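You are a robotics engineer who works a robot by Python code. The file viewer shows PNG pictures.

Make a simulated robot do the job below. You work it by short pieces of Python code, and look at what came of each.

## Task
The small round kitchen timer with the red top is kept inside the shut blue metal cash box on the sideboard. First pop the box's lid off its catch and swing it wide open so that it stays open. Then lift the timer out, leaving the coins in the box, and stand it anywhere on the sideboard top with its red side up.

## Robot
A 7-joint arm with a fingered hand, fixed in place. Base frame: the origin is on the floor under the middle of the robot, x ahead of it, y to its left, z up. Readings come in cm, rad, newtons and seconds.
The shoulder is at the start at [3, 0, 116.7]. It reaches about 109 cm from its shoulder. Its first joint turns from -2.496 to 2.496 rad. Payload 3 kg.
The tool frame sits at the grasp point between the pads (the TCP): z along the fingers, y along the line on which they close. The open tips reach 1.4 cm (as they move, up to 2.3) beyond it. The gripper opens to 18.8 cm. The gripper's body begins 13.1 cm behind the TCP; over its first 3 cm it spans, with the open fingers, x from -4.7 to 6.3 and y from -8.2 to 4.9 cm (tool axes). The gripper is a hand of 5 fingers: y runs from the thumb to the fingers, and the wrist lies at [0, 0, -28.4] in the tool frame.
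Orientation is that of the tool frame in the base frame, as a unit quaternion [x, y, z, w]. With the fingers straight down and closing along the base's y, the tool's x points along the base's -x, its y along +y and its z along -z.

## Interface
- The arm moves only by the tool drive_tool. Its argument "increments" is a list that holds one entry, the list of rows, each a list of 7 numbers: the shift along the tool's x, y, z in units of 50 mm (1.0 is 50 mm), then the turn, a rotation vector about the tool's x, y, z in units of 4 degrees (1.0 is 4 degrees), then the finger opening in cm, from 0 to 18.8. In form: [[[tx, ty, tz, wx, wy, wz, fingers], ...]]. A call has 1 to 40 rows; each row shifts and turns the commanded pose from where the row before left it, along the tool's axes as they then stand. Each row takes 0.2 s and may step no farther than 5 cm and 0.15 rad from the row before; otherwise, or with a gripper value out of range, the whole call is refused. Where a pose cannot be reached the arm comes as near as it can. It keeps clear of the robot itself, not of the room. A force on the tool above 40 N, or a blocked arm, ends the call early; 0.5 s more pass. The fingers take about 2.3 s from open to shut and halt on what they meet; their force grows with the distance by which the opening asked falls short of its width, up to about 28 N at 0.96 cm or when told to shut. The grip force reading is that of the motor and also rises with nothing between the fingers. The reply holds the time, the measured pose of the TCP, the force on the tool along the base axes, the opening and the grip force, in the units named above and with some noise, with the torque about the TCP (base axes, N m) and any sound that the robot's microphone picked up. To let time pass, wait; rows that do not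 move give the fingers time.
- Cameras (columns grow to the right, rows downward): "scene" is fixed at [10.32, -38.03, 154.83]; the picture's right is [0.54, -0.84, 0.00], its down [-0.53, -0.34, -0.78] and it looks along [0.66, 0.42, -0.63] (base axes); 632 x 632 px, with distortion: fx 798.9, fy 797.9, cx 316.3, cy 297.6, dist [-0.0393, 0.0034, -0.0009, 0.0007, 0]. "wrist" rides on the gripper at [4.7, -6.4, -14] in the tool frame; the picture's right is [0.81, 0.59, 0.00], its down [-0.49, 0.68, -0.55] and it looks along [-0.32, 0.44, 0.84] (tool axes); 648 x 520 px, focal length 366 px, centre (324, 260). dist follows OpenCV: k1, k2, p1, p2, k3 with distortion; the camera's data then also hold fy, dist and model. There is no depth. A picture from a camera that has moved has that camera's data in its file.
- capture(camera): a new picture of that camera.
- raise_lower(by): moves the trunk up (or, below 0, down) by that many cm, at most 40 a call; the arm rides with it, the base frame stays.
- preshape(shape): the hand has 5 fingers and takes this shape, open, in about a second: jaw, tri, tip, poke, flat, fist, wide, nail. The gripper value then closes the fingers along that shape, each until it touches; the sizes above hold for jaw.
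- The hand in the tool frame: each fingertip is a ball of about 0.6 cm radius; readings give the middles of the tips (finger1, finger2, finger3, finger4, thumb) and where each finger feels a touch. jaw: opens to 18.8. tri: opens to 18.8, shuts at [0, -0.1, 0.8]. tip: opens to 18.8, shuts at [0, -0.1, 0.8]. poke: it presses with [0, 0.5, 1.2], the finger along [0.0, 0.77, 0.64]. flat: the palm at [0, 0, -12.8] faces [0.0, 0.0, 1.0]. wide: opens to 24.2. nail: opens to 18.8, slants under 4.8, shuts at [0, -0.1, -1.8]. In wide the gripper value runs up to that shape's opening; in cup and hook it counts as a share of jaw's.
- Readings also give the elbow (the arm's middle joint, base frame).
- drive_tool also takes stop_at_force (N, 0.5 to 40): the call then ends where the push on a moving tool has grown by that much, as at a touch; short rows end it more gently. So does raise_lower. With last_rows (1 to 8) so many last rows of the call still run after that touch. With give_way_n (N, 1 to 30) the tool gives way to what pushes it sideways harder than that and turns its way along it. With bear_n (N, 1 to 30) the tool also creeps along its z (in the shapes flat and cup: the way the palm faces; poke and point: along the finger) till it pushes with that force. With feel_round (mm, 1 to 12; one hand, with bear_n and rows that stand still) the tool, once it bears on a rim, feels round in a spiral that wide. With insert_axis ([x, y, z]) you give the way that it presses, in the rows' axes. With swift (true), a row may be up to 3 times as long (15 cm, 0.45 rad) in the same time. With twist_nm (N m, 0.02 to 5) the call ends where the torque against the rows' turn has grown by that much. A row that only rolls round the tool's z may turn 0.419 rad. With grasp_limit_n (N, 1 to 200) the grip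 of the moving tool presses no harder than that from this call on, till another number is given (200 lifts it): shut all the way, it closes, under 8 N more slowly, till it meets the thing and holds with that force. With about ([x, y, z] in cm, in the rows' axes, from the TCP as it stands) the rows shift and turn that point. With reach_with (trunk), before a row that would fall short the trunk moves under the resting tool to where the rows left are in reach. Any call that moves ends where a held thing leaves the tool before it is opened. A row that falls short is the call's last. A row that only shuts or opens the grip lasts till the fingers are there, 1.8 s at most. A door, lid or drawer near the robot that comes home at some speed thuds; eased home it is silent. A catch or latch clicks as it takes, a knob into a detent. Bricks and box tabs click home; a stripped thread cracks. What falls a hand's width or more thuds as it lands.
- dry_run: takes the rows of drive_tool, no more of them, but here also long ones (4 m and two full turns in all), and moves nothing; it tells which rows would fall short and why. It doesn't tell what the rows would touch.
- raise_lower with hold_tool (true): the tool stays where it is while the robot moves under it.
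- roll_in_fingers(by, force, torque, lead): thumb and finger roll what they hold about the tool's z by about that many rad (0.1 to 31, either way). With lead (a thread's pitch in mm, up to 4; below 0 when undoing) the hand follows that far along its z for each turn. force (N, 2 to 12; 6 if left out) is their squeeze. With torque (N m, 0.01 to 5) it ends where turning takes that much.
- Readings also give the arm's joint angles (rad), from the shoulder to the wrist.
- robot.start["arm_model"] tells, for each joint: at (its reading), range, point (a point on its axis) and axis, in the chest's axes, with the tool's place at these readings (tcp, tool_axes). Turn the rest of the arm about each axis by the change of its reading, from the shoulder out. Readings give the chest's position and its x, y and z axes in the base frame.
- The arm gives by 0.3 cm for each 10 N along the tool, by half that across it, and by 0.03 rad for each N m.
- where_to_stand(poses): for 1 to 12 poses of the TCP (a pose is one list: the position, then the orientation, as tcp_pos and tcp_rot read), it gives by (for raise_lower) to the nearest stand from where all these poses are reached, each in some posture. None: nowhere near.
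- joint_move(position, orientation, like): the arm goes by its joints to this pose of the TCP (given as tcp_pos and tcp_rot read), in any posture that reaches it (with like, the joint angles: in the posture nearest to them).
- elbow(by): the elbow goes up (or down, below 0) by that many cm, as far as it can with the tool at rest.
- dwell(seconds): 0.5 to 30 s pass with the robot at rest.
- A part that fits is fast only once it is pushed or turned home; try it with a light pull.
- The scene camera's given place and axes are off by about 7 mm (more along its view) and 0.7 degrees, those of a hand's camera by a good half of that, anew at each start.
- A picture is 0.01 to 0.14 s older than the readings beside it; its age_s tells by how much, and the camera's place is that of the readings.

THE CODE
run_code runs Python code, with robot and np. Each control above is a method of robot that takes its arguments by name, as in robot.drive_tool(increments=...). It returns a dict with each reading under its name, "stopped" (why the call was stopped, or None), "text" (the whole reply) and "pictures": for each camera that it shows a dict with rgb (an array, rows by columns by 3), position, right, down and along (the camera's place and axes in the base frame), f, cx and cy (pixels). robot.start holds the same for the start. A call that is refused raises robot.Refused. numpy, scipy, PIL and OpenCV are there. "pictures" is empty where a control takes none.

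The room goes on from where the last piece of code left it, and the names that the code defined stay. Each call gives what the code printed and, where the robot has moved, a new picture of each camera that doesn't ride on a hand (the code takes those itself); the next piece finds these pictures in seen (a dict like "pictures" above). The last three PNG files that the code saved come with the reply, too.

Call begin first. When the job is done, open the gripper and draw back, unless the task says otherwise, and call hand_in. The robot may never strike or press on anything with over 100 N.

Request:
begin()

```text
The code runs in /workdir/runs/start0.
clock: 0.0
tcp_pos: [57.87, 20.44, 120.13]
tcp_rot: [0.0, 1.0, 0.0, 0.0]
wrist_force: [-0.8, -0.3, -0.3]
torque: [0.0, -0.04, 0.02]
opening: 18.79
grip_force: 0.0
shape: jaw
fingertips: [[9.52, -3.15, 0.79], [5.92, 8.07, 0.77], [-5.79, 8.14, 0.83], [-9.58, -3.05, 0.82], [0.07, -9.92, 0.76]]
joint angles: [-0.054, 0.353, -0.182, 0.037, 0.187, 0.635, -1.134]
elbow: [39.28, 11.68, 151.48]
trunk travel left (down, up): [-27.5, 21.5]
chest position: [0.01, -0.06, 125.05]
chest axes: [[1.0, 0.0002, 0.0], [-0.0002, 1.0, 0.0], [0.0, 0.0, 1.0]]
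at 0 s; pictures: scene
```

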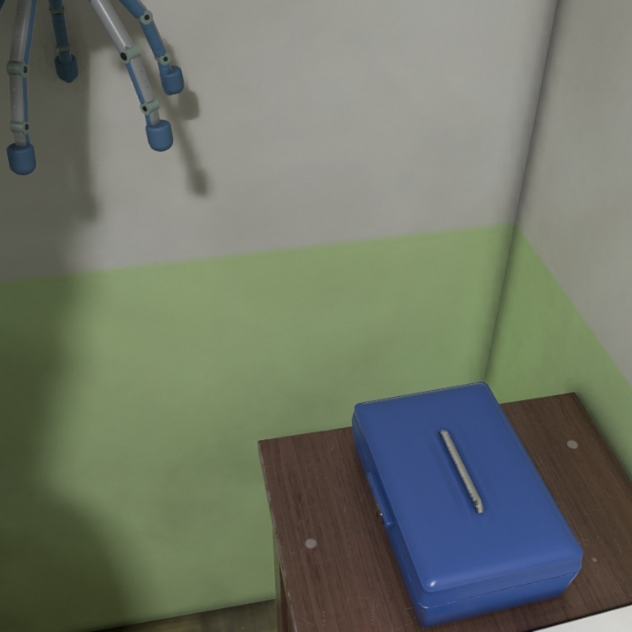

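```python
from PIL import Image
import json
print({k:v for k,v in robot.start.items() if k not in('pictures','text')})
for k,p in robot.start['pictures'].items():
    print(k,{a:b for a,b in p.items() if a!='rgb'})
r=robot.capture(camera='wrist')
print(r['text'])
p=r['pictures']['wrist'];print({a:b for a,b in p.items() if a!='rgb'})
Image.fromarray(p['rgb']).save('w.png')
s=robot.start['pictures']['scene']['rgb']
Image.fromarray(s[350:632,300:632]).resize((996,846),Image.LANCZOS).save('s.png')
```

```text
{'stopped': None, 'clock': 0.0, 'tcp_pos': [57.87, 20.44, 120.13], 'tcp_rot': [0.0, 1.0, 0.0, 0.0], 'wrist_force': [-0.8, -0.3, -0.3], 'torque': [0.0, -0.04, 0.02], 'opening': 18.79, 'grip_force': 0.0, 'shape': 'jaw', 'fingertips': [[9.52, -3.15, 0.79], [5.92, 8.07, 0.77], [-5.79, 8.14, 0.83], [-9.58, -3.05, 0.82], [0.07, -9.92, 0.76]], 'joint angles': [-0.054, 0.353, -0.182, 0.037, 0.187, 0.635, -1.134], 'elbow': [39.28, 11.68, 151.48], 'trunk travel left (down, up)': [-27.5, 21.5], 'chest position': [0.01, -0.06, 125.05], 'chest axes': [[1.0, 0.0002, 0.0], [-0.0002, 1.0, 0.0], [0.0, 0.0, 1.0]], 'arm_model': {'at': [-0.05498, 0.35186, -0.18186, 0.037, 0.18623, 0.63478, -1.13394], 'range': [[-2.46091, 2.46091], [-0.41888, 0.64577], [-0.62832, 0.62832], [-0.29671, 0.64577], [-2.86234, 2.86234], [-0.68068, 0.68068], [-3.00197, 3.00197]], 'point': [[3.0, 0.0, -8.5], [9.0, 0.33, 10.31], [19.39, 2.0, 16.24], [39.21, 11.7, 26.21], [44.4, 14.13, 28.2], [57.73, 20.34, 23.37], [57.74, 20.34, 17.37]], 'axis': [[0.0, 0.0, -1.0], [-0.1648, 2.9955, 0.0], [0.9842, 0.0541, -1.7402], [-1.4413, 3.6648, -0.7011], [0.8562, 0.3994, 0.3276], [-1.2679, 2.7189, -0.001], [0.0003, -0.0002, -1.0]], 'slides': [False, False, False, False, False, False, False], 'tcp': [57.74, 20.33, -5.02], 'tool_axes':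 [[-1.0, 0.0005, -0.0003], [0.0005, 1.0, -0.0002], [0.0003, -0.0002, -1.0]]}}
scene {'position': array([ 10.32, -38.03, 154.83]), 'right': array([ 0.5357, -0.8444,  0.    ]), 'down': array([-0.5323, -0.3377, -0.7762]), 'along': array([ 0.6555,  0.4158, -0.6304]), 'f': 798.9, 'cx': 316.3, 'cy': 297.6, 'fy': 797.9, 'dist': array([-0.0393,  0.0034, -0.0009,  0.0007,  0.    ]), 'model': 'radial', 'age_s': 0.037}
wrist {'position': array([ 52.99,  13.85, 134.28]), 'right': array([-8.089e-01,  5.879e-01, -1.000e-04]), 'down': array([0.4928, 0.6782, 0.5452]), 'along': array([ 0.3205,  0.4409, -0.8384]), 'f': 366.2, 'cx': 324.0, 'cy': 260.0, 'age_s': 0.025}
taken
{'position': array([ 52.99,  13.85, 134.28]), 'right': array([-8.089e-01,  5.879e-01, -1.000e-04]), 'down': array([0.4928, 0.6782, 0.5452]), 'along': array([ 0.3205,  0.4409, -0.8384]), 'f': 366.2, 'cx': 324.0, 'cy': 260.0, 'age_s': 0.025}
at 0 s; pictures: w.png, s.png
```

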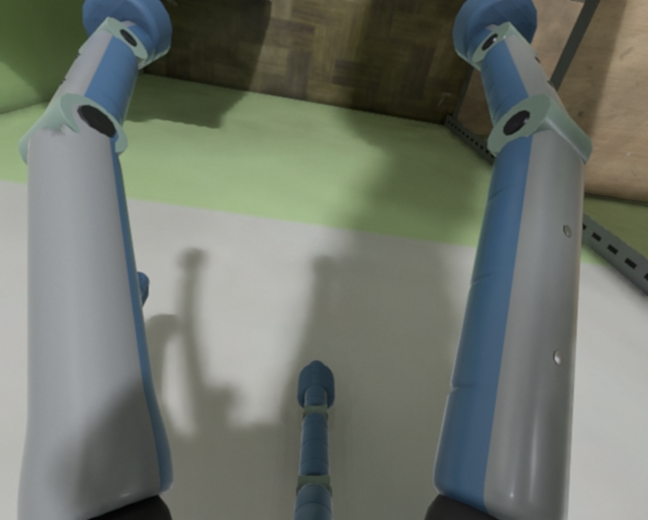

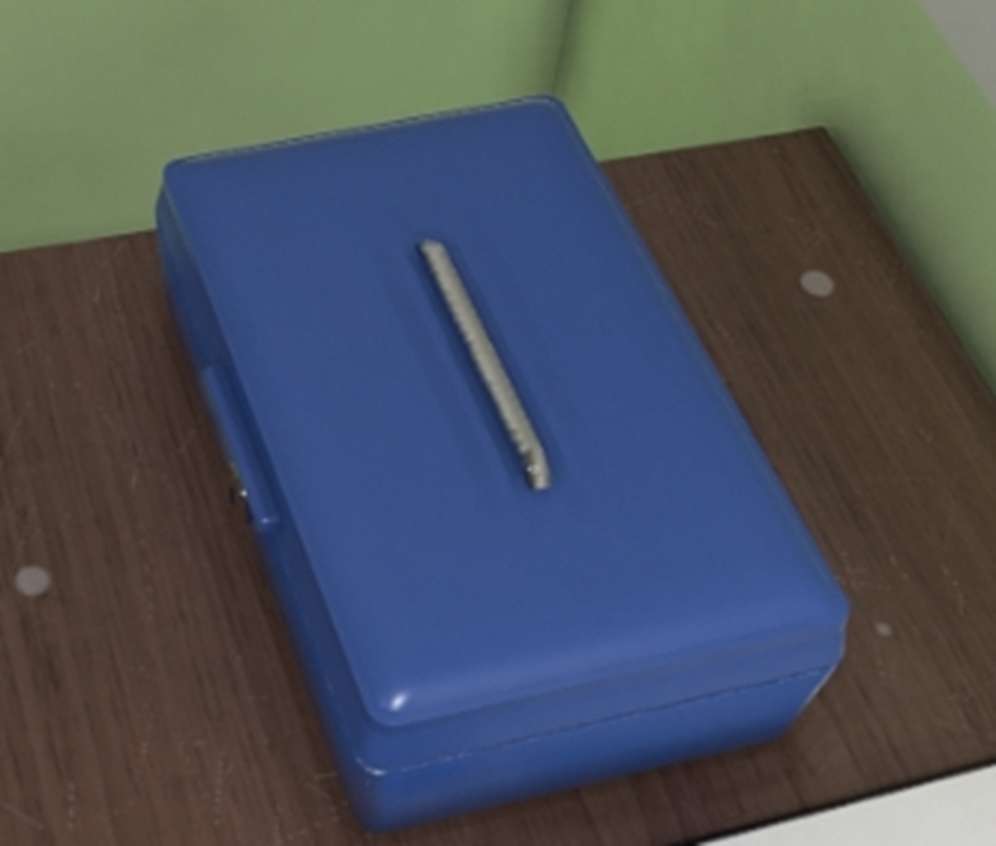

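```python
from scipy.spatial.transform import Rotation as Rot
import cv2
np.set_printoptions(precision=3,suppress=True)
S={'last':robot.start}
def upd(r):
    if 'tcp_pos' in r: S['last']=r
    return r
def pose():
    r=S['last'];return np.array(r['tcp_pos'],float),Rot.from_quat(r['tcp_rot'])
def brief(r):
    print({k:r.get(k) for k in ('stopped','clock','tcp_pos','tcp_rot','wrist_force','torque','opening','grip_force','joint angles')})
    ex={k:v for k,v in r.items() if k not in ('stopped','clock','tcp_pos','tcp_rot','wrist_force','torque','opening','grip_force','joint angles','pictures','text','chest axes','chest position','shape','fingertips','elbow','trunk travel left (down, up)')}
    if ex: print(ex)
def Rdown(yaw):
    return Rot.from_euler('z',yaw,degrees=True)*Rot.from_quat([0,1,0,0])
def rows_to(p0,R0,p1,R1,g,step=3.0,astep=0.12,n=None):
    rv=(R0.inv()*R1).as_rotvec()
    if n is None: n=int(max(1,np.ceil(np.linalg.norm(p1-p0)/step),np.ceil(np.linalg.norm(rv)/astep)))
    rows=[];R=R0
    for i in range(n):
        d=R.inv().apply((p1-p0)/n)
        rows.append(list(d/5)+list(np.degrees(rv/n)/4)+[g])
        R=R*Rot.from_rotvec(rv/n)
    return [[float(x) for x in r] for r in rows]
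def path_rows(wps,g,**k):
    p,R=pose();rows=[]
    for (p1,R1) in wps:
        p1=np.array(p1,float);R1=R if R1 is None else R1
        rows+=rows_to(p,R,p1,R1,g,**k);p,R=p1,R1
    return rows
def go(p1,R1=None,g=None,step=3.0,astep=0.12,quiet=False,**kw):
    if g is None: g=S.get('g',18.8)
    S['g']=g
    rows=path_rows([(p1,R1)],g,step=step,astep=astep)
    r=upd(robot.drive_tool(increments=[rows],**kw))
    if not quiet: brief(r)
    return r
def dry(wps,g=5):
    rows=path_rows(wps,g,step=30,astep=0.5)
    r=robot.dry_run(increments=[rows]);print(r['text']);return r
PIC={}
def cap(name,cam='wrist',scale=1.5):
    r=robot.capture(camera=cam);p=r['pictures'][cam];PIC[name]=p
    im=Image.fromarray(p['rgb'])
    im.save(name+'_raw.jpg',quality=98)
    im.resize((int(im.width*scale),int(im.height*scale)),Image.LANCZOS).save(name+'.png');return p
def ray(p,u,v):
    x=(u-p['cx'])/p['f'];y=(v-p['cy'])/p.get('fy',p['f'])
    if 'dist' in p:
        K=np.array([[p['f'],0,p['cx']],[0,p['fy'],p['cy']],[0,0,1]])
        x,y=cv2.undistortPoints(np.array([[[u,v]]],float),K,np.array(p['dist']))[0,0]
    d=p['along']+x*p['right']+y*p['down'];return np.array(p['position']),d/np.linalg.norm(d)
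def atz(p,u,v,z):
    o,d=ray(p,u,v);return o+d*(z-o[2])/d[2]
def proj(p,X):
    d=np.array(X,float)-p['position'];z=d@p['along'];x=d@p['right']/z;y=d@p['down']/z
    if 'dist' in p:
        k1,k2,p1,p2,k3=p['dist'];r2=x*x+y*y;s=1+k1*r2+k2*r2*r2
        x,y=x*s+2*p1*x*y+p2*(r2+2*x*x),y*s+p1*(r2+2*y*y)+2*p2*x*y
    return np.array([p['cx']+p['f']*x,p['cy']+p.get('fy',p['f'])*y])
def tri(obs):
    A=np.zeros((3,3));b=np.zeros(3)
    for p,u,v in obs:
        o,d=ray(p,u,v);M=np.eye(3)-np.outer(d,d);A+=M;b+=M@o
    X=np.linalg.solve(A,b);return X,[np.round(proj(p,X)-[u,v],1) for p,u,v in obs]
def crop(p,x0,y0,x1,y1,name,s=4):
    Image.fromarray(p['rgb'][y0:y1,x0:x1]).resize(((x1-x0)*s,(y1-y0)*s),Image.BICUBIC).save(name+'.png')
PIC['s0']=robot.start['pictures']['scene']
dry([([48,-5,120],Rdown(-100))])
```

```text
every row is in reach
fingertips at the last pose, as now bent (base frame): [[46.5, 4.8, 119.2], [56.9, -0.7, 119.2], [54.8, -12.3, 119.2], [43.1, -13.9, 119.2], [38.0, -3.4, 119.2]]
at 0 s; pictures: scene
```

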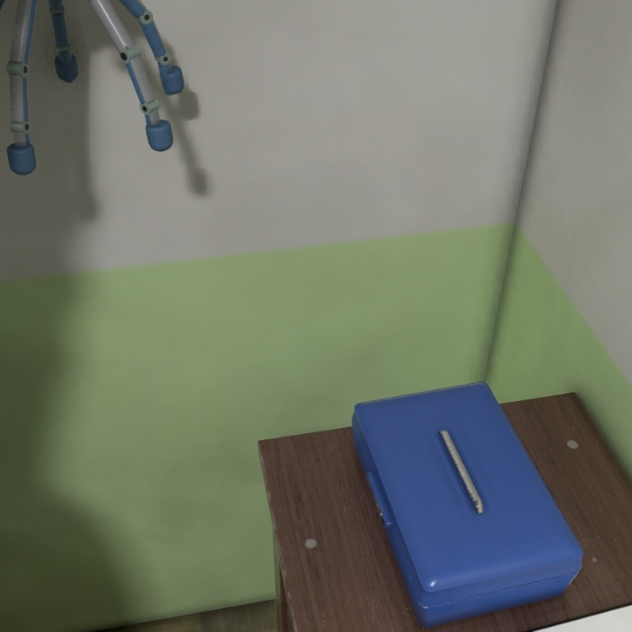

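```python
go([48,-5,120],Rdown(-100))
cap('a1')
```

```text
{'stopped': None, 'clock': 3.5, 'tcp_pos': [47.96, -4.97, 120.03], 'tcp_rot': [0.766, 0.643, 0.002, -0.002], 'wrist_force': [-0.7, 0.3, 0.5], 'torque': [-0.01, -0.01, 0.02], 'opening': 18.79, 'grip_force': 0.1, 'joint angles': [0.232, 0.152, -0.099, 0.337, 0.188, 0.445, -0.012]}
{"joints allow a turn about the tool's z of": [3.142, -3.316]}
at 4 s; pictures: scene, a1.png
```

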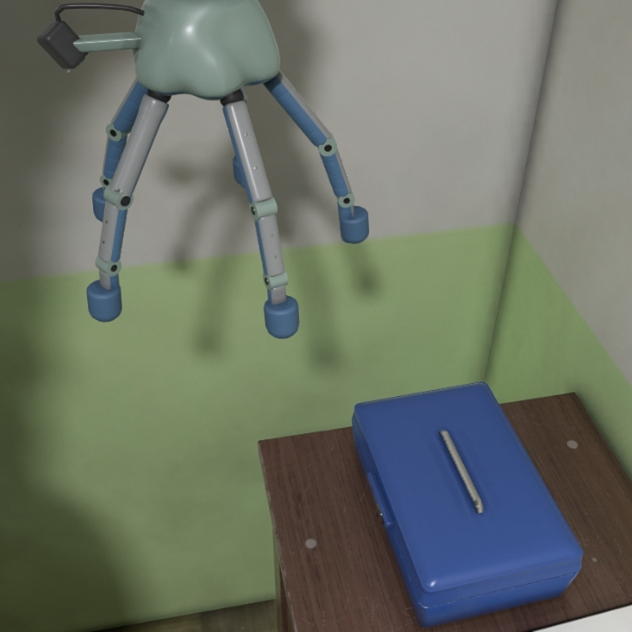

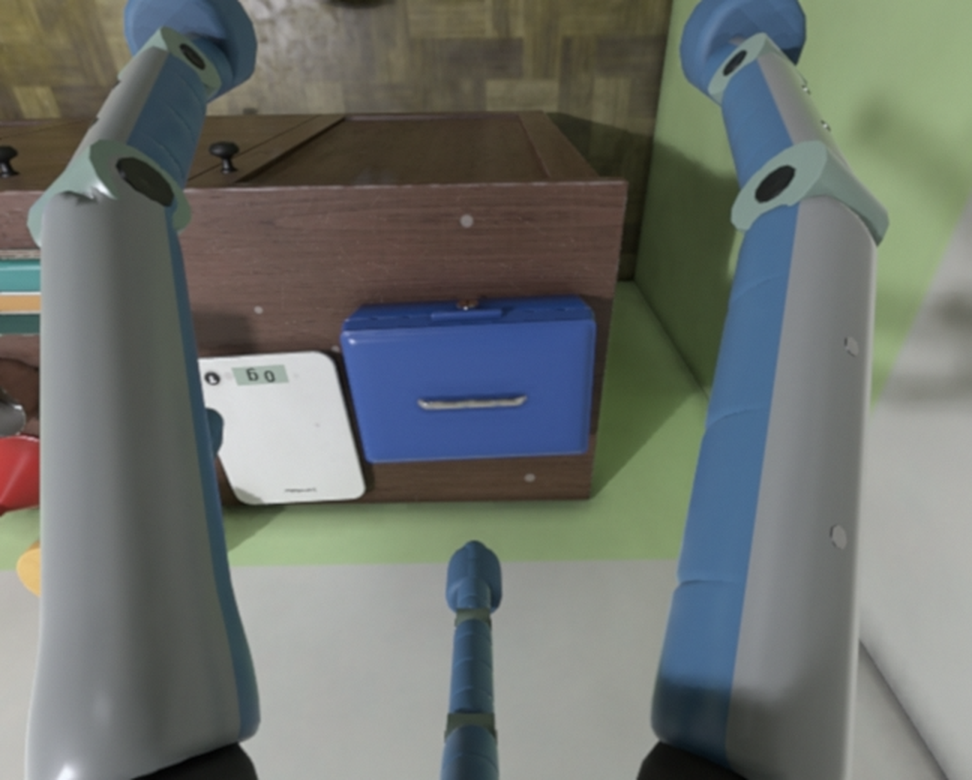

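```python
s0=PIC['s0'];a1=PIC['a1']
for n,(su,sv),(u,v) in [('dot1',(310.5,543.5),(466.5,220.5)),('dot2',(572,444),(529.5,478)),('corner',(259,441),(627,182)),('corner2',(575,393),(591,497)),('hL',(444,431),(524,402)),('hR',(480,510),(421,405))]:
    print(n,tri([(s0,su,sv),(a1,u/1.5,v/1.5)]))
crop(a1,210,170,420,330,'c',5)
```

```text
dot1 (array([ 51.486, -11.237,  81.281]), [array([ 0.5, -0.3]), array([-0.1, -0.4])])
dot2 (array([ 80.267, -30.147,  80.514]), [array([-0.5,  0.6]), array([0.2, 0.5])])
corner (array([59.763,  1.525, 81.614]), [array([-0.7,  0.4]), array([0.1, 0.8])])
corner2 (array([ 89.884, -27.497,  79.286]), [array([-1.1,  1.6]), array([0.5, 1.2])])
hL (array([ 66.521, -18.672,  89.154]), [array([-0.5,  0.6]), array([0.2, 0.6])])
hR (array([ 59.384, -26.102,  88.897]), [array([ 0.2, -0.2]), array([-0. , -0.1])])
at 4 s; pictures: c.png
```

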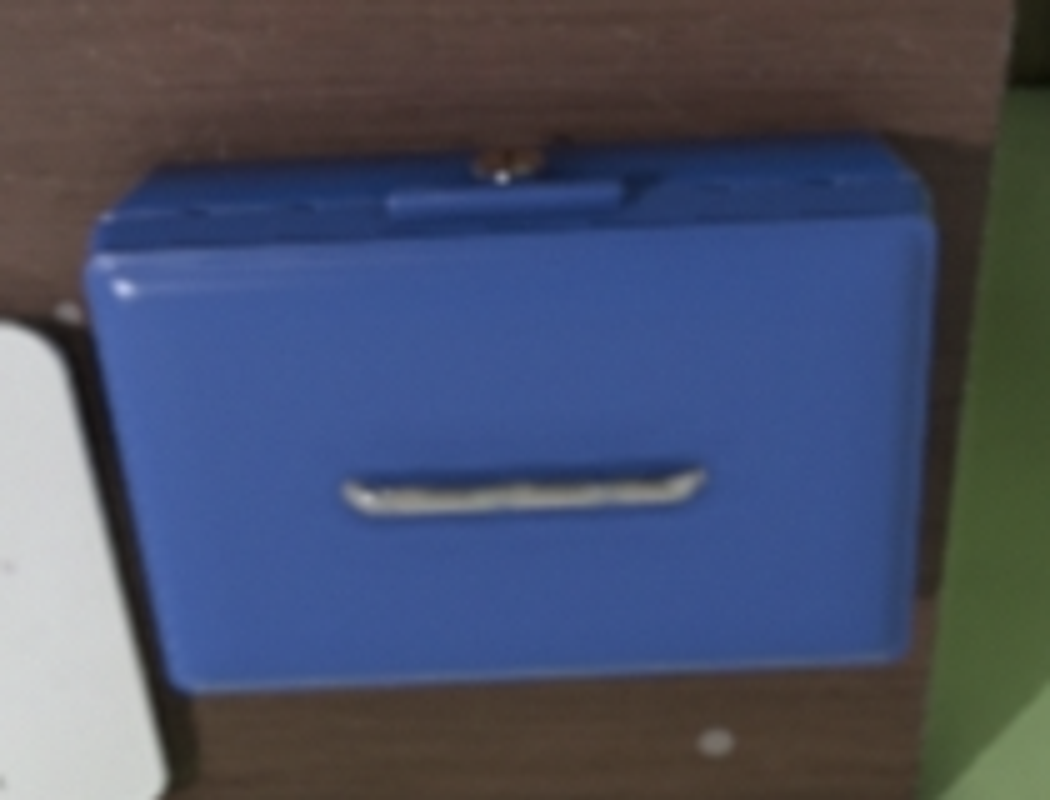

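```python
dry([([48,-7,102],Rdown(-100)),([44,-2,92],Rdown(-100))])
go([48,-7,102],Rdown(-100));cap('a2')
go([44,-2,92],Rdown(-100));cap('a3')
```

```text
every row is in reach
fingertips at the last pose, as now bent (base frame): [[42.5, 7.6, 91.1], [52.9, 2.1, 91.1], [50.8, -9.5, 91.2], [39.2, -11.1, 91.2], [34.0, -0.5, 91.1]]
{'stopped': None, 'clock': 5.4, 'tcp_pos': [48.03, -7.08, 102.22], 'tcp_rot': [0.765, 0.644, 0.0, 0.001], 'wrist_force': [-0.6, -1.0, -0.3], 'torque': [-0.02, -0.05, -0.03], 'opening': 18.79, 'grip_force': 0.0, 'joint angles': [0.222, 0.237, -0.079, 0.419, 0.171, 0.25, -0.07]}
{"joints allow a turn about the tool's z of": [3.316, -3.316]}
{'stopped': None, 'clock': 6.9, 'tcp_pos': [43.81, -2.34, 91.78], 'tcp_rot': [0.768, 0.641, -0.002, 0.001], 'wrist_force': [0.3, -0.3, 0.5], 'torque': [0.02, 0.01, 0.03], 'opening': 18.79, 'grip_force': 0.0, 'joint angles': [0.091, 0.291, -0.063, 0.483, 0.229, 0.113, -0.031]}
{"joints allow a turn about the tool's z of": [3.491, -3.665]}
at 7 s; pictures: scene, a2.png, a3.png
```

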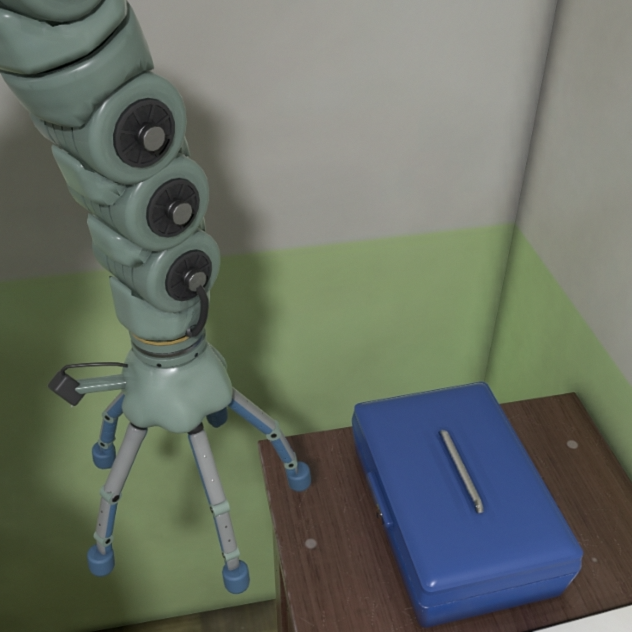

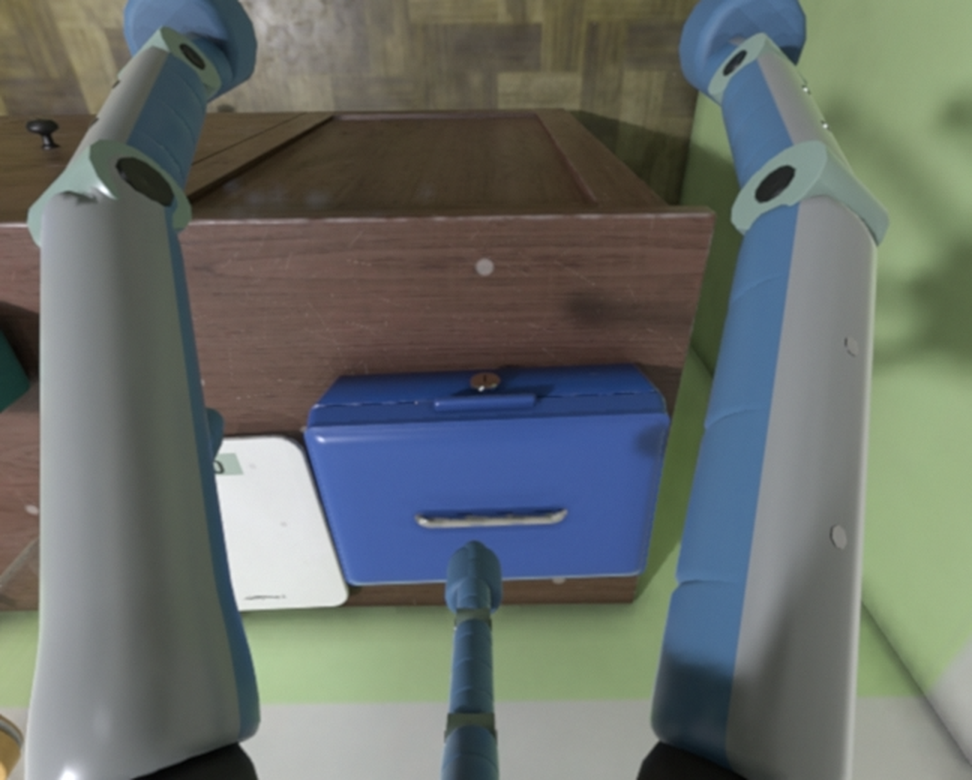

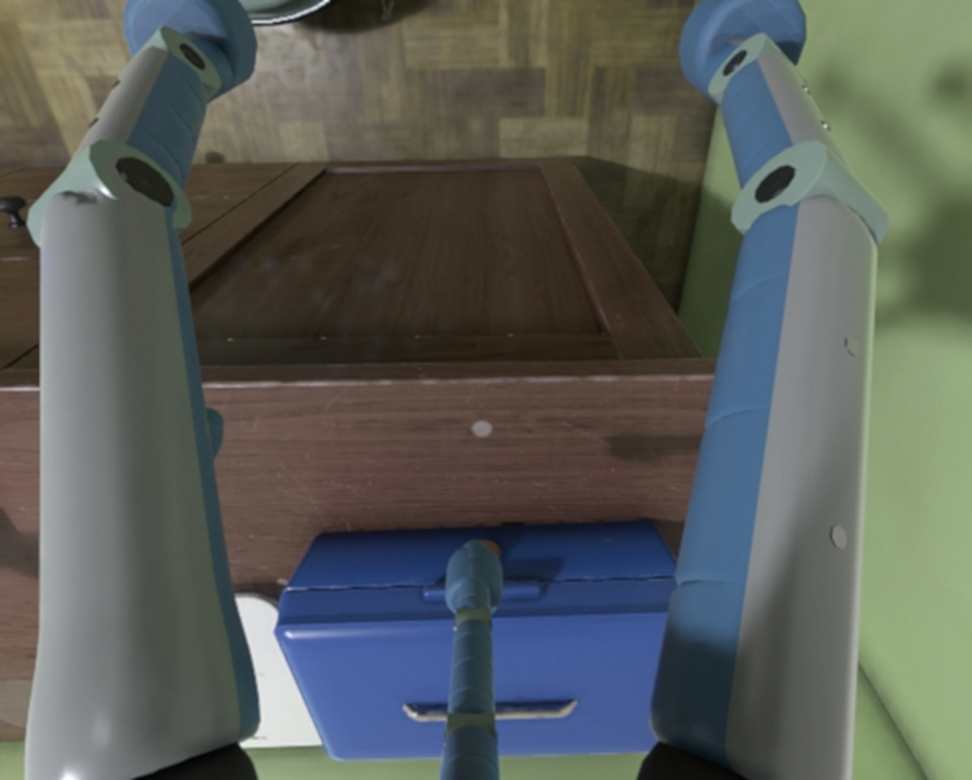

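```python
a2=PIC['a2'];a3=PIC['a3']
print(tri([(a1,466.5/1.5,220.5/1.5),(a2,484.5/1.5,267/1.5),(a3,482/1.5,428.5/1.5)]))
crop(a2,190,230,460,400,'c2',4)
p,R=pose()
ax=a3['right']
R1=Rot.from_rotvec(ax*np.radians(-30))*Rdown(-100)
print(R1.apply([0,0,1]))
dry([([47,-6,90],R1)])
```

```text
(array([ 51.982, -11.57 ,  79.083]), [array([ 1.2, -0.6]), array([-1.5,  0.9]), array([-0.3, -0.1])])
[ 0.346 -0.361 -0.866]
every row is in reach
fingertips at the last pose, as now bent (base frame): [[46.6, 3.0, 85.2], [56.0, -1.4, 90.8], [53.4, -12.4, 94.3], [42.4, -14.7, 90.9], [38.2, -5.2, 85.3]]
at 7 s; pictures: scene, c2.png
```

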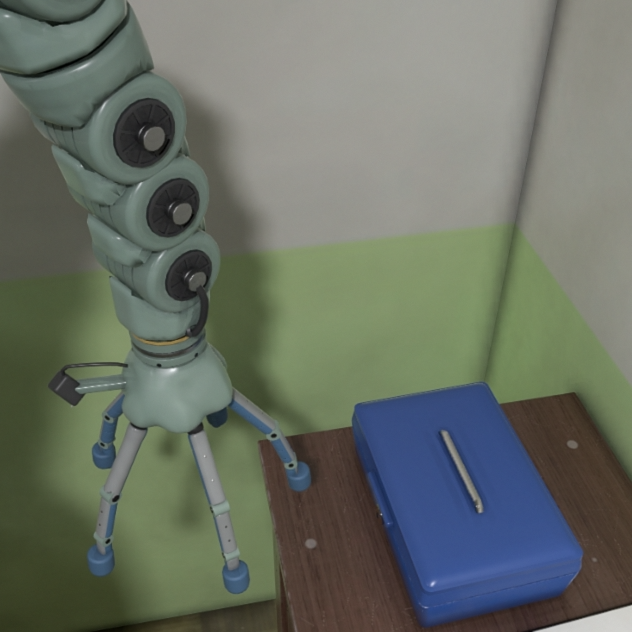

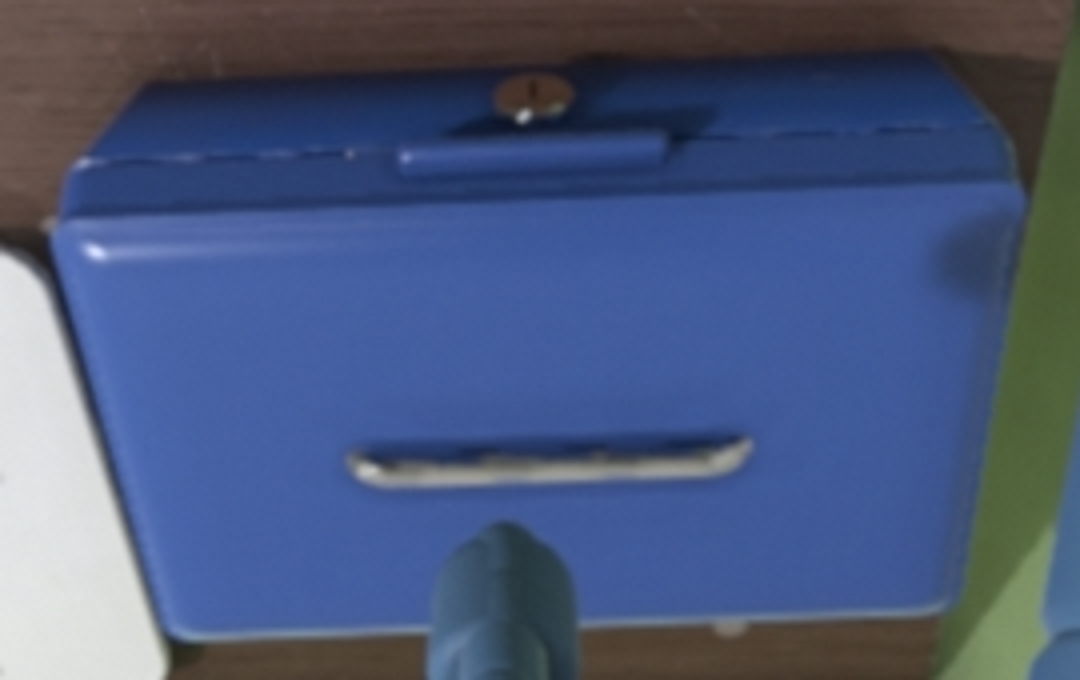

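```python
go([47,-6,91],R1);a4=cap('a4')
```

```text
{'stopped': None, 'clock': 8.4, 'tcp_pos': [47.12, -5.87, 90.93], 'tcp_rot': [0.738, 0.623, 0.017, 0.257], 'wrist_force': [-0.6, -0.8, 0.0], 'torque': [0.06, -0.02, 0.0], 'opening': 18.79, 'grip_force': 0.2, 'joint angles': [-0.112, 0.311, -0.339, 0.569, 0.572, -0.086, 0.3]}
{"joints allow a turn about the tool's z of": [4.189, -4.887]}
at 8 s; pictures: scene, a4.png
```

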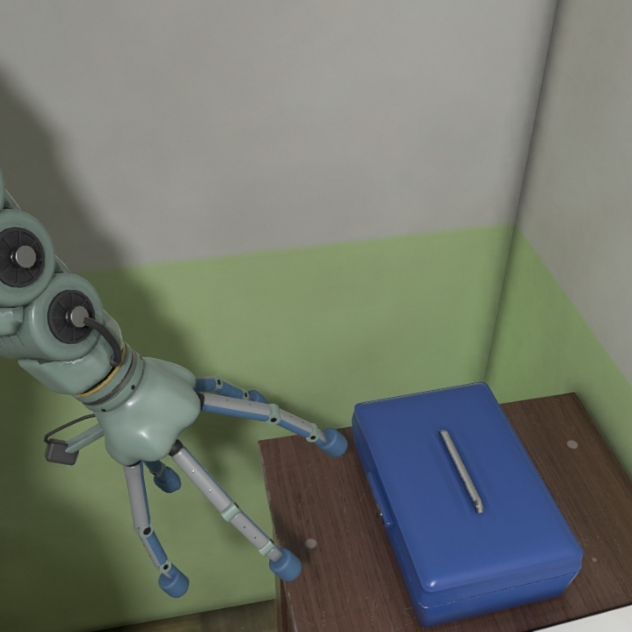

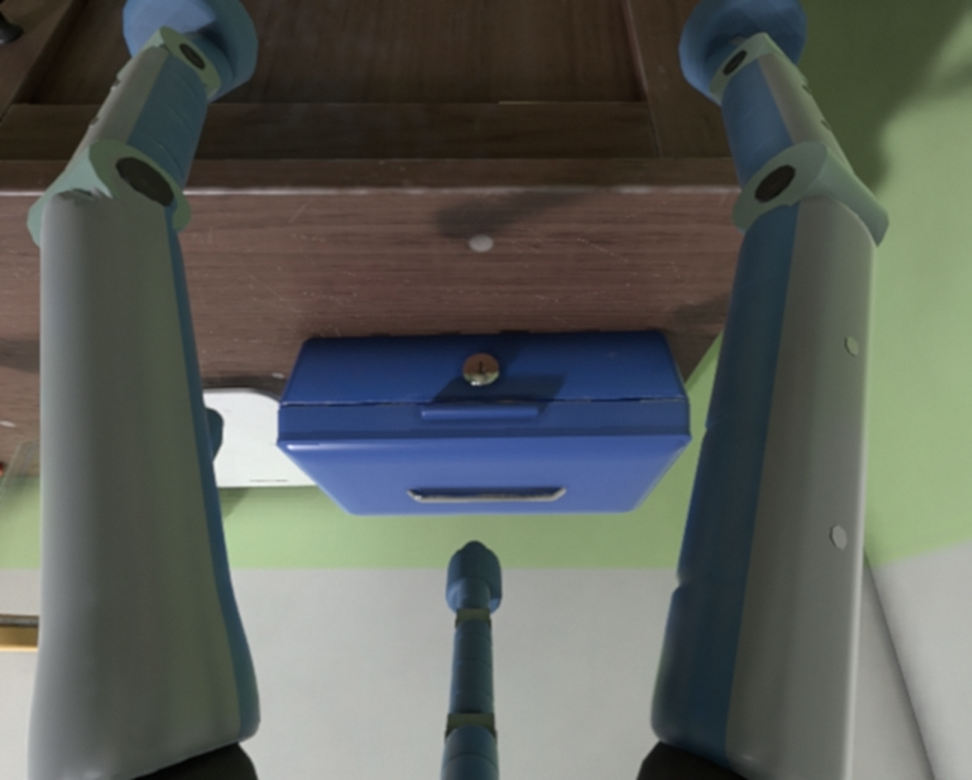

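```python
crop(a4,175,205,475,355,'c4',4)
crop(a3,175,335,475,520,'c3',4)
crop(a4,270,225,380,295,'c4b',10)
```

```text
at 8 s; pictures: c4.png, c3.png, c4b.png
```

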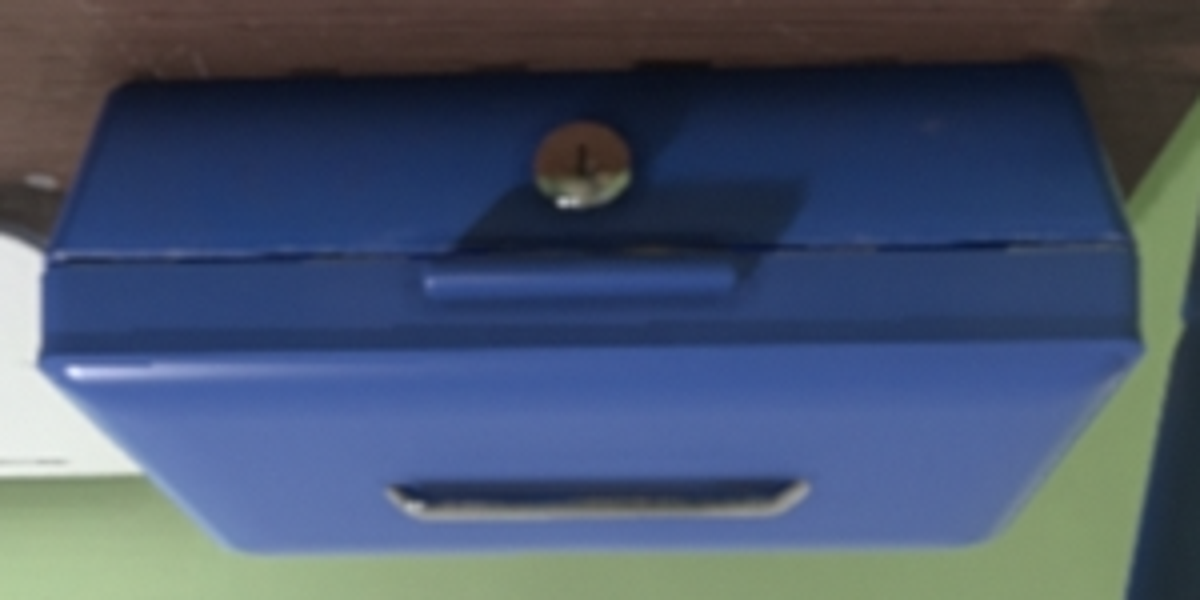

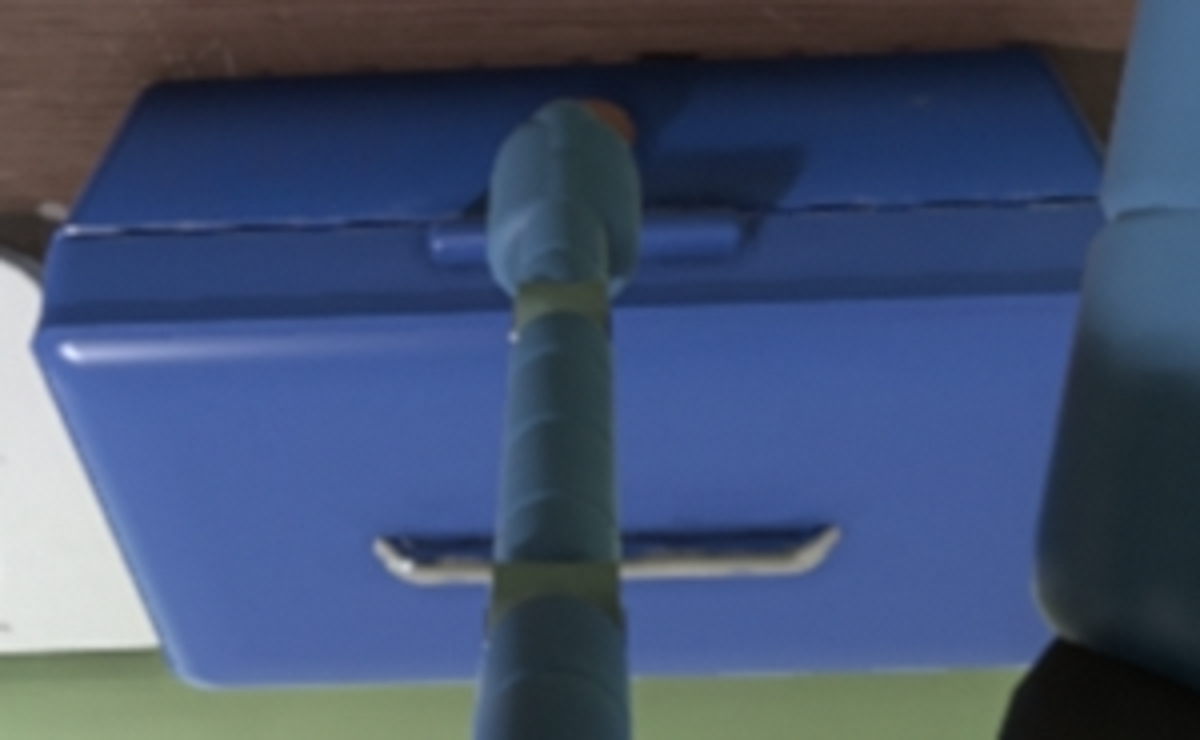

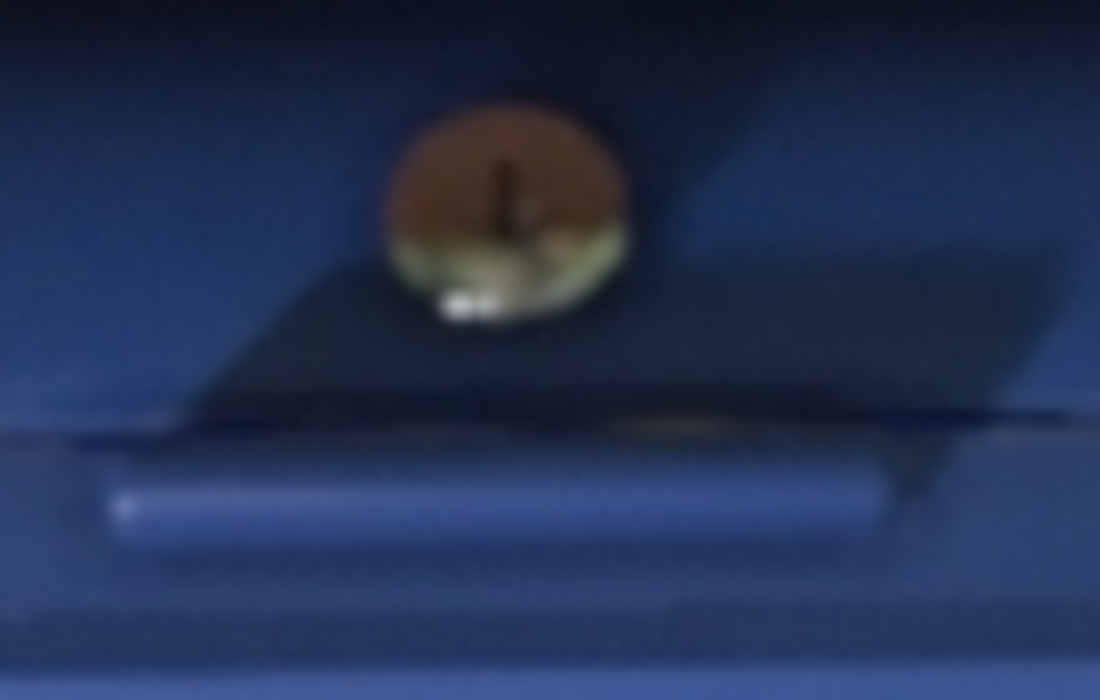

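```python
C={'a1':(210,170,5),'a2':(190,230,4),'a3':(175,335,4),'a4':(175,205,4)}
F={'lipL':{'a1':(393,203),'a2':(405,156),'a3':(436,243),'a4':(430,284)},
'lipR':{'a1':(622,190),'a2':(668,145),'a3':(742,235),'a4':(737,275)},
'hL':{'a1':(347,488),'a2':(350,460),'a3':(378,545),'a4':(392,490)},
'hR':{'a1':(703,474),'a2':(750,442),'a3':(836,530),'a4':(806,485)},
'key':{'a1':(510,158),'a2':(533,92),'a4':(581,160)},
'seamL':{'a1':(105,218),'a2':(80,163),'a3':(68,230),'a4':(55,258)},
'seamR':{'a1':(915,175),'a2':(990,122),'a4':(1125,240)},
'botL':{'a1':(158,168),'a2':(148,86),'a3':(150,88),'a4':(118,86)},
'botR':{'a1':(875,135),'a2':(930,52),'a3':(1035,48),'a4':(1062,63)},
'topL':{'a1':(90,258),'a2':(56,226),'a3':(38,335),'a4':(42,358)},
'topR':{'a1':(930,215),'a2':(1020,185),'a4':(1140,343)},
'backL':{'a1':(185,692),'a2':(178,636),'a3':(195,684),'a4':(238,550)},
'backR':{'a1':(905,657),'a2':(952,606),'a4':(985,541)},
}
OBS={k:[(n,C[n][0]+u/C[n][2],C[n][1]+v/C[n][2]) for n,(u,v) in d.items()] for k,d in F.items()}
OBS['dot']=[('a1',466.5/1.5,220.5/1.5),('a2',484.5/1.5,267/1.5),('a3',482/1.5,428.5/1.5),('a4',481/1.5,243/1.5)]
P={}
for k,o in OBS.items():
    X,e=tri([(PIC[n],u,v) for n,u,v in o]);P[k]=X;print(k,X,np.array(e).tolist())
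```

```text
lipL [ 54.643 -18.863  85.89 ] [[1.5, -1.2], [-1.2, 1.3], [0.5, 2.9], [-1.7, -2.3]]
lipR [ 59.119 -14.002  85.891] [[1.5, -1.1], [-1.6, 1.0], [0.4, 2.1], [-1.0, -1.6]]
hL [ 59.423 -26.308  87.857] [[1.2, -0.6], [-0.9, 0.5], [0.7, 2.7], [-1.5, -1.8]]
hR [ 66.825 -18.368  87.808] [[1.2, -1.2], [-1.7, 1.2], [0.7, 3.1], [-0.5, -2.1]]
key [ 56.908 -16.506  83.085] [[1.2, -0.9], [-0.8, 1.5], [-1.0, -0.4]]
seamL [ 49.161 -25.586  84.8  ] [[1.8, -0.9], [-0.6, 1.5], [-0.4, 2.8], [-2.4, -2.6]]
seamR [65.029 -8.08  85.197] [[0.4, -1.2], [-0.5, 1.9], [-0.1, -0.5]]
botL [ 49.976 -25.613  79.969] [[1.5, -0.7], [-1.1, 1.1], [0.3, 1.7], [-1.6, -1.8]]
botR [65.509 -9.022 79.837] [[0.4, -1.3], [-1.7, 1.1], [1.9, 2.9], [-0.3, -2.4]]
topL [ 49.322 -25.685  87.205] [[1.9, -0.5], [-0.1, 1.1], [-0.5, 1.9], [-2.8, -1.7]]
topR [65.27  -8.194 87.482] [[0.6, -0.8], [-1.4, 1.3], [0.7, -0.2]]
backL [ 61.085 -36.565  87.235] [[1.7, -1.0], [-0.6, 1.6], [-0.3, 2.4], [-1.5, -1.9]]
backR [ 76.884 -19.064  87.423] [[-0.0, -1.1], [-1.8, 2.2], [1.9, -0.6]]
dot [ 51.819 -11.301  79.88 ] [[1.5, -1.2], [-0.8, 0.8], [0.4, 2.6], [-2.2, -2.2]]
at 8 s; pictures: none, as the robot has not moved
```

```python
ang=np.radians(47.6)
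V=np.array([np.cos(ang),np.sin(ang),0]);U=np.array([np.sin(ang),-np.cos(ang),0]);Z=np.array([0,0,1.])
O=np.array([57.1,-16.83,0])
def W(u,v,z): return O+u*U+v*V+z*Z
def L(X): d=np.array(X)-O;return np.array([d@U,d@V,d@Z])
def Rt(t):
    t=np.radians(t);y=np.cos(t)*U+np.sin(t)*Z;z=np.sin(t)*U-np.cos(t)*Z
    return Rot.from_matrix(np.c_[np.cross(y,z),y,z])
for k in P: print(k,L(P[k]))
dry([(W(-14,0,100),Rt(30))])
go(W(-14,0,100),Rt(30))
r=upd(robot.preshape(shape='poke'));print(r['text'])
cap('a5')
```

```text
lipL [-0.444 -3.158 85.89 ]
lipR [-0.416  3.45  85.891]
hL [ 8.107 -5.432 87.857]
hR [ 8.218  5.421 87.808]
key [-0.36   0.11  83.085]
seamL [  0.042 -11.819  84.8  ]
seamR [-0.045 11.808 85.197]
botL [  0.661 -11.29   79.969]
botR [ 0.945 11.437 79.837]
topL [  0.228 -11.784  87.205]
topR [ 0.21  11.887 87.482]
backL [ 16.25  -11.886  87.235]
backR [16.116 11.69  87.423]
dot [-7.628  0.522 79.88 ]
every row is in reach
fingertips at the last pose, as now bent (base frame): [[51.4, 1.2, 97.8], [56.1, -8.0, 103.4], [48.1, -16.7, 103.4], [38.6, -12.8, 97.8], [40.6, -1.8, 94.3]]
{'stopped': None, 'clock': 9.8, 'tcp_pos': [46.5, -7.33, 100.17], 'tcp_rot': [0.884, 0.387, 0.105, 0.239], 'wrist_force': [0.8, -0.3, -0.4], 'torque': [-0.01, -0.03, 0.02], 'opening': 18.79, 'grip_force': 0.0, 'joint angles': [-0.129, 0.201, -0.204, 0.611, 0.716, -0.073, 0.433]}
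{"joints allow a turn about the tool's z of": [3.84, -5.76]}
clock: 11.4
tcp_pos: [46.46, -7.35, 100.17]
tcp_rot: [0.884, 0.388, 0.104, 0.239]
wrist_force: [-0.6, -0.5, 0.5]
torque: [-0.01, -0.01, -0.01]
opening: 0.02
grip_force: 0.1
shape: poke
fingertips: [[1.39, -0.5, -4.85], [0.84, 1.05, -4.8], [-0.81, 1.14, -4.51], [-1.47, -0.51, -4.91], [0.03, 0.77, 0.64]]
joint angles: [-0.131, 0.201, -0.206, 0.611, 0.717, -0.073, 0.435]
elbow: [30.77, 9.59, 146.67]
trunk travel left (down, up): [-27.5, 21.5]
chest position: [0.01, -0.06, 125.05]
chest axes: [[1.0, 0.0, 0.0], [0.0, 1.0, 0.0], [0.0, 0.0, 1.0]]
at 11 s; pictures: scene, a5.png
```

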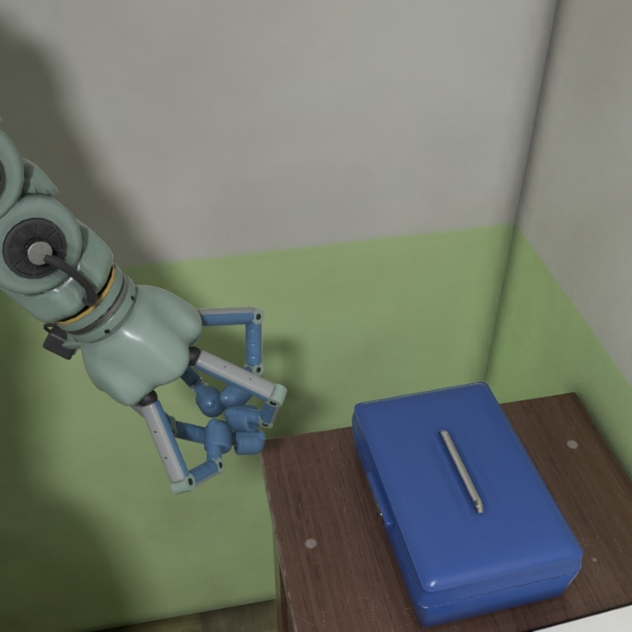

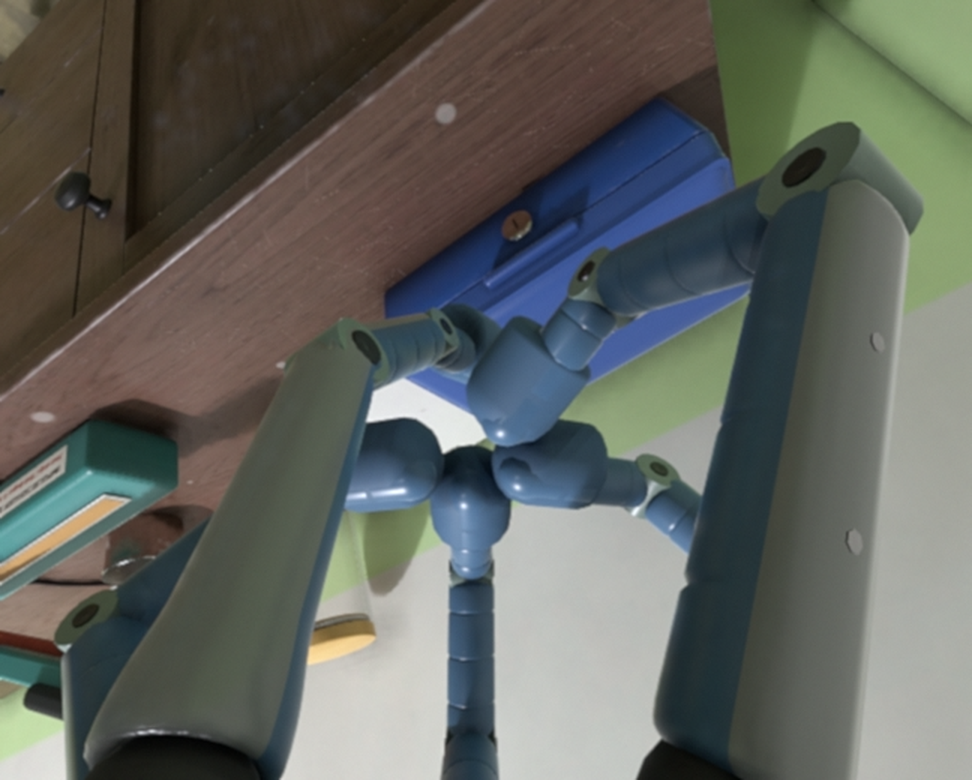

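```python
s=seen['scene'];PIC['s5']=s
p,R=pose()
for t in S['last']['fingertips']: print(proj(s,p+R.apply(t)),proj(PIC['a5'],p+R.apply(t)))
crop(s,150,350,310,500,'c',7)
crop(PIC['a5'],240,170,440,400,'c2',4)
crop(PIC['s0'],0,40,200,190,'c3',5)
```

```text
[204.262 406.125] [347.063 279.291]
[220.287 401.746] [359.143 316.119]
[226.407 416.716] [321.454 332.518]
[209.019 430.02 ] [276.739 320.47 ]
[253.636 440.44 ] [331.877 241.654]
at 11 s; pictures: c.png, c2.png, c3.png
```

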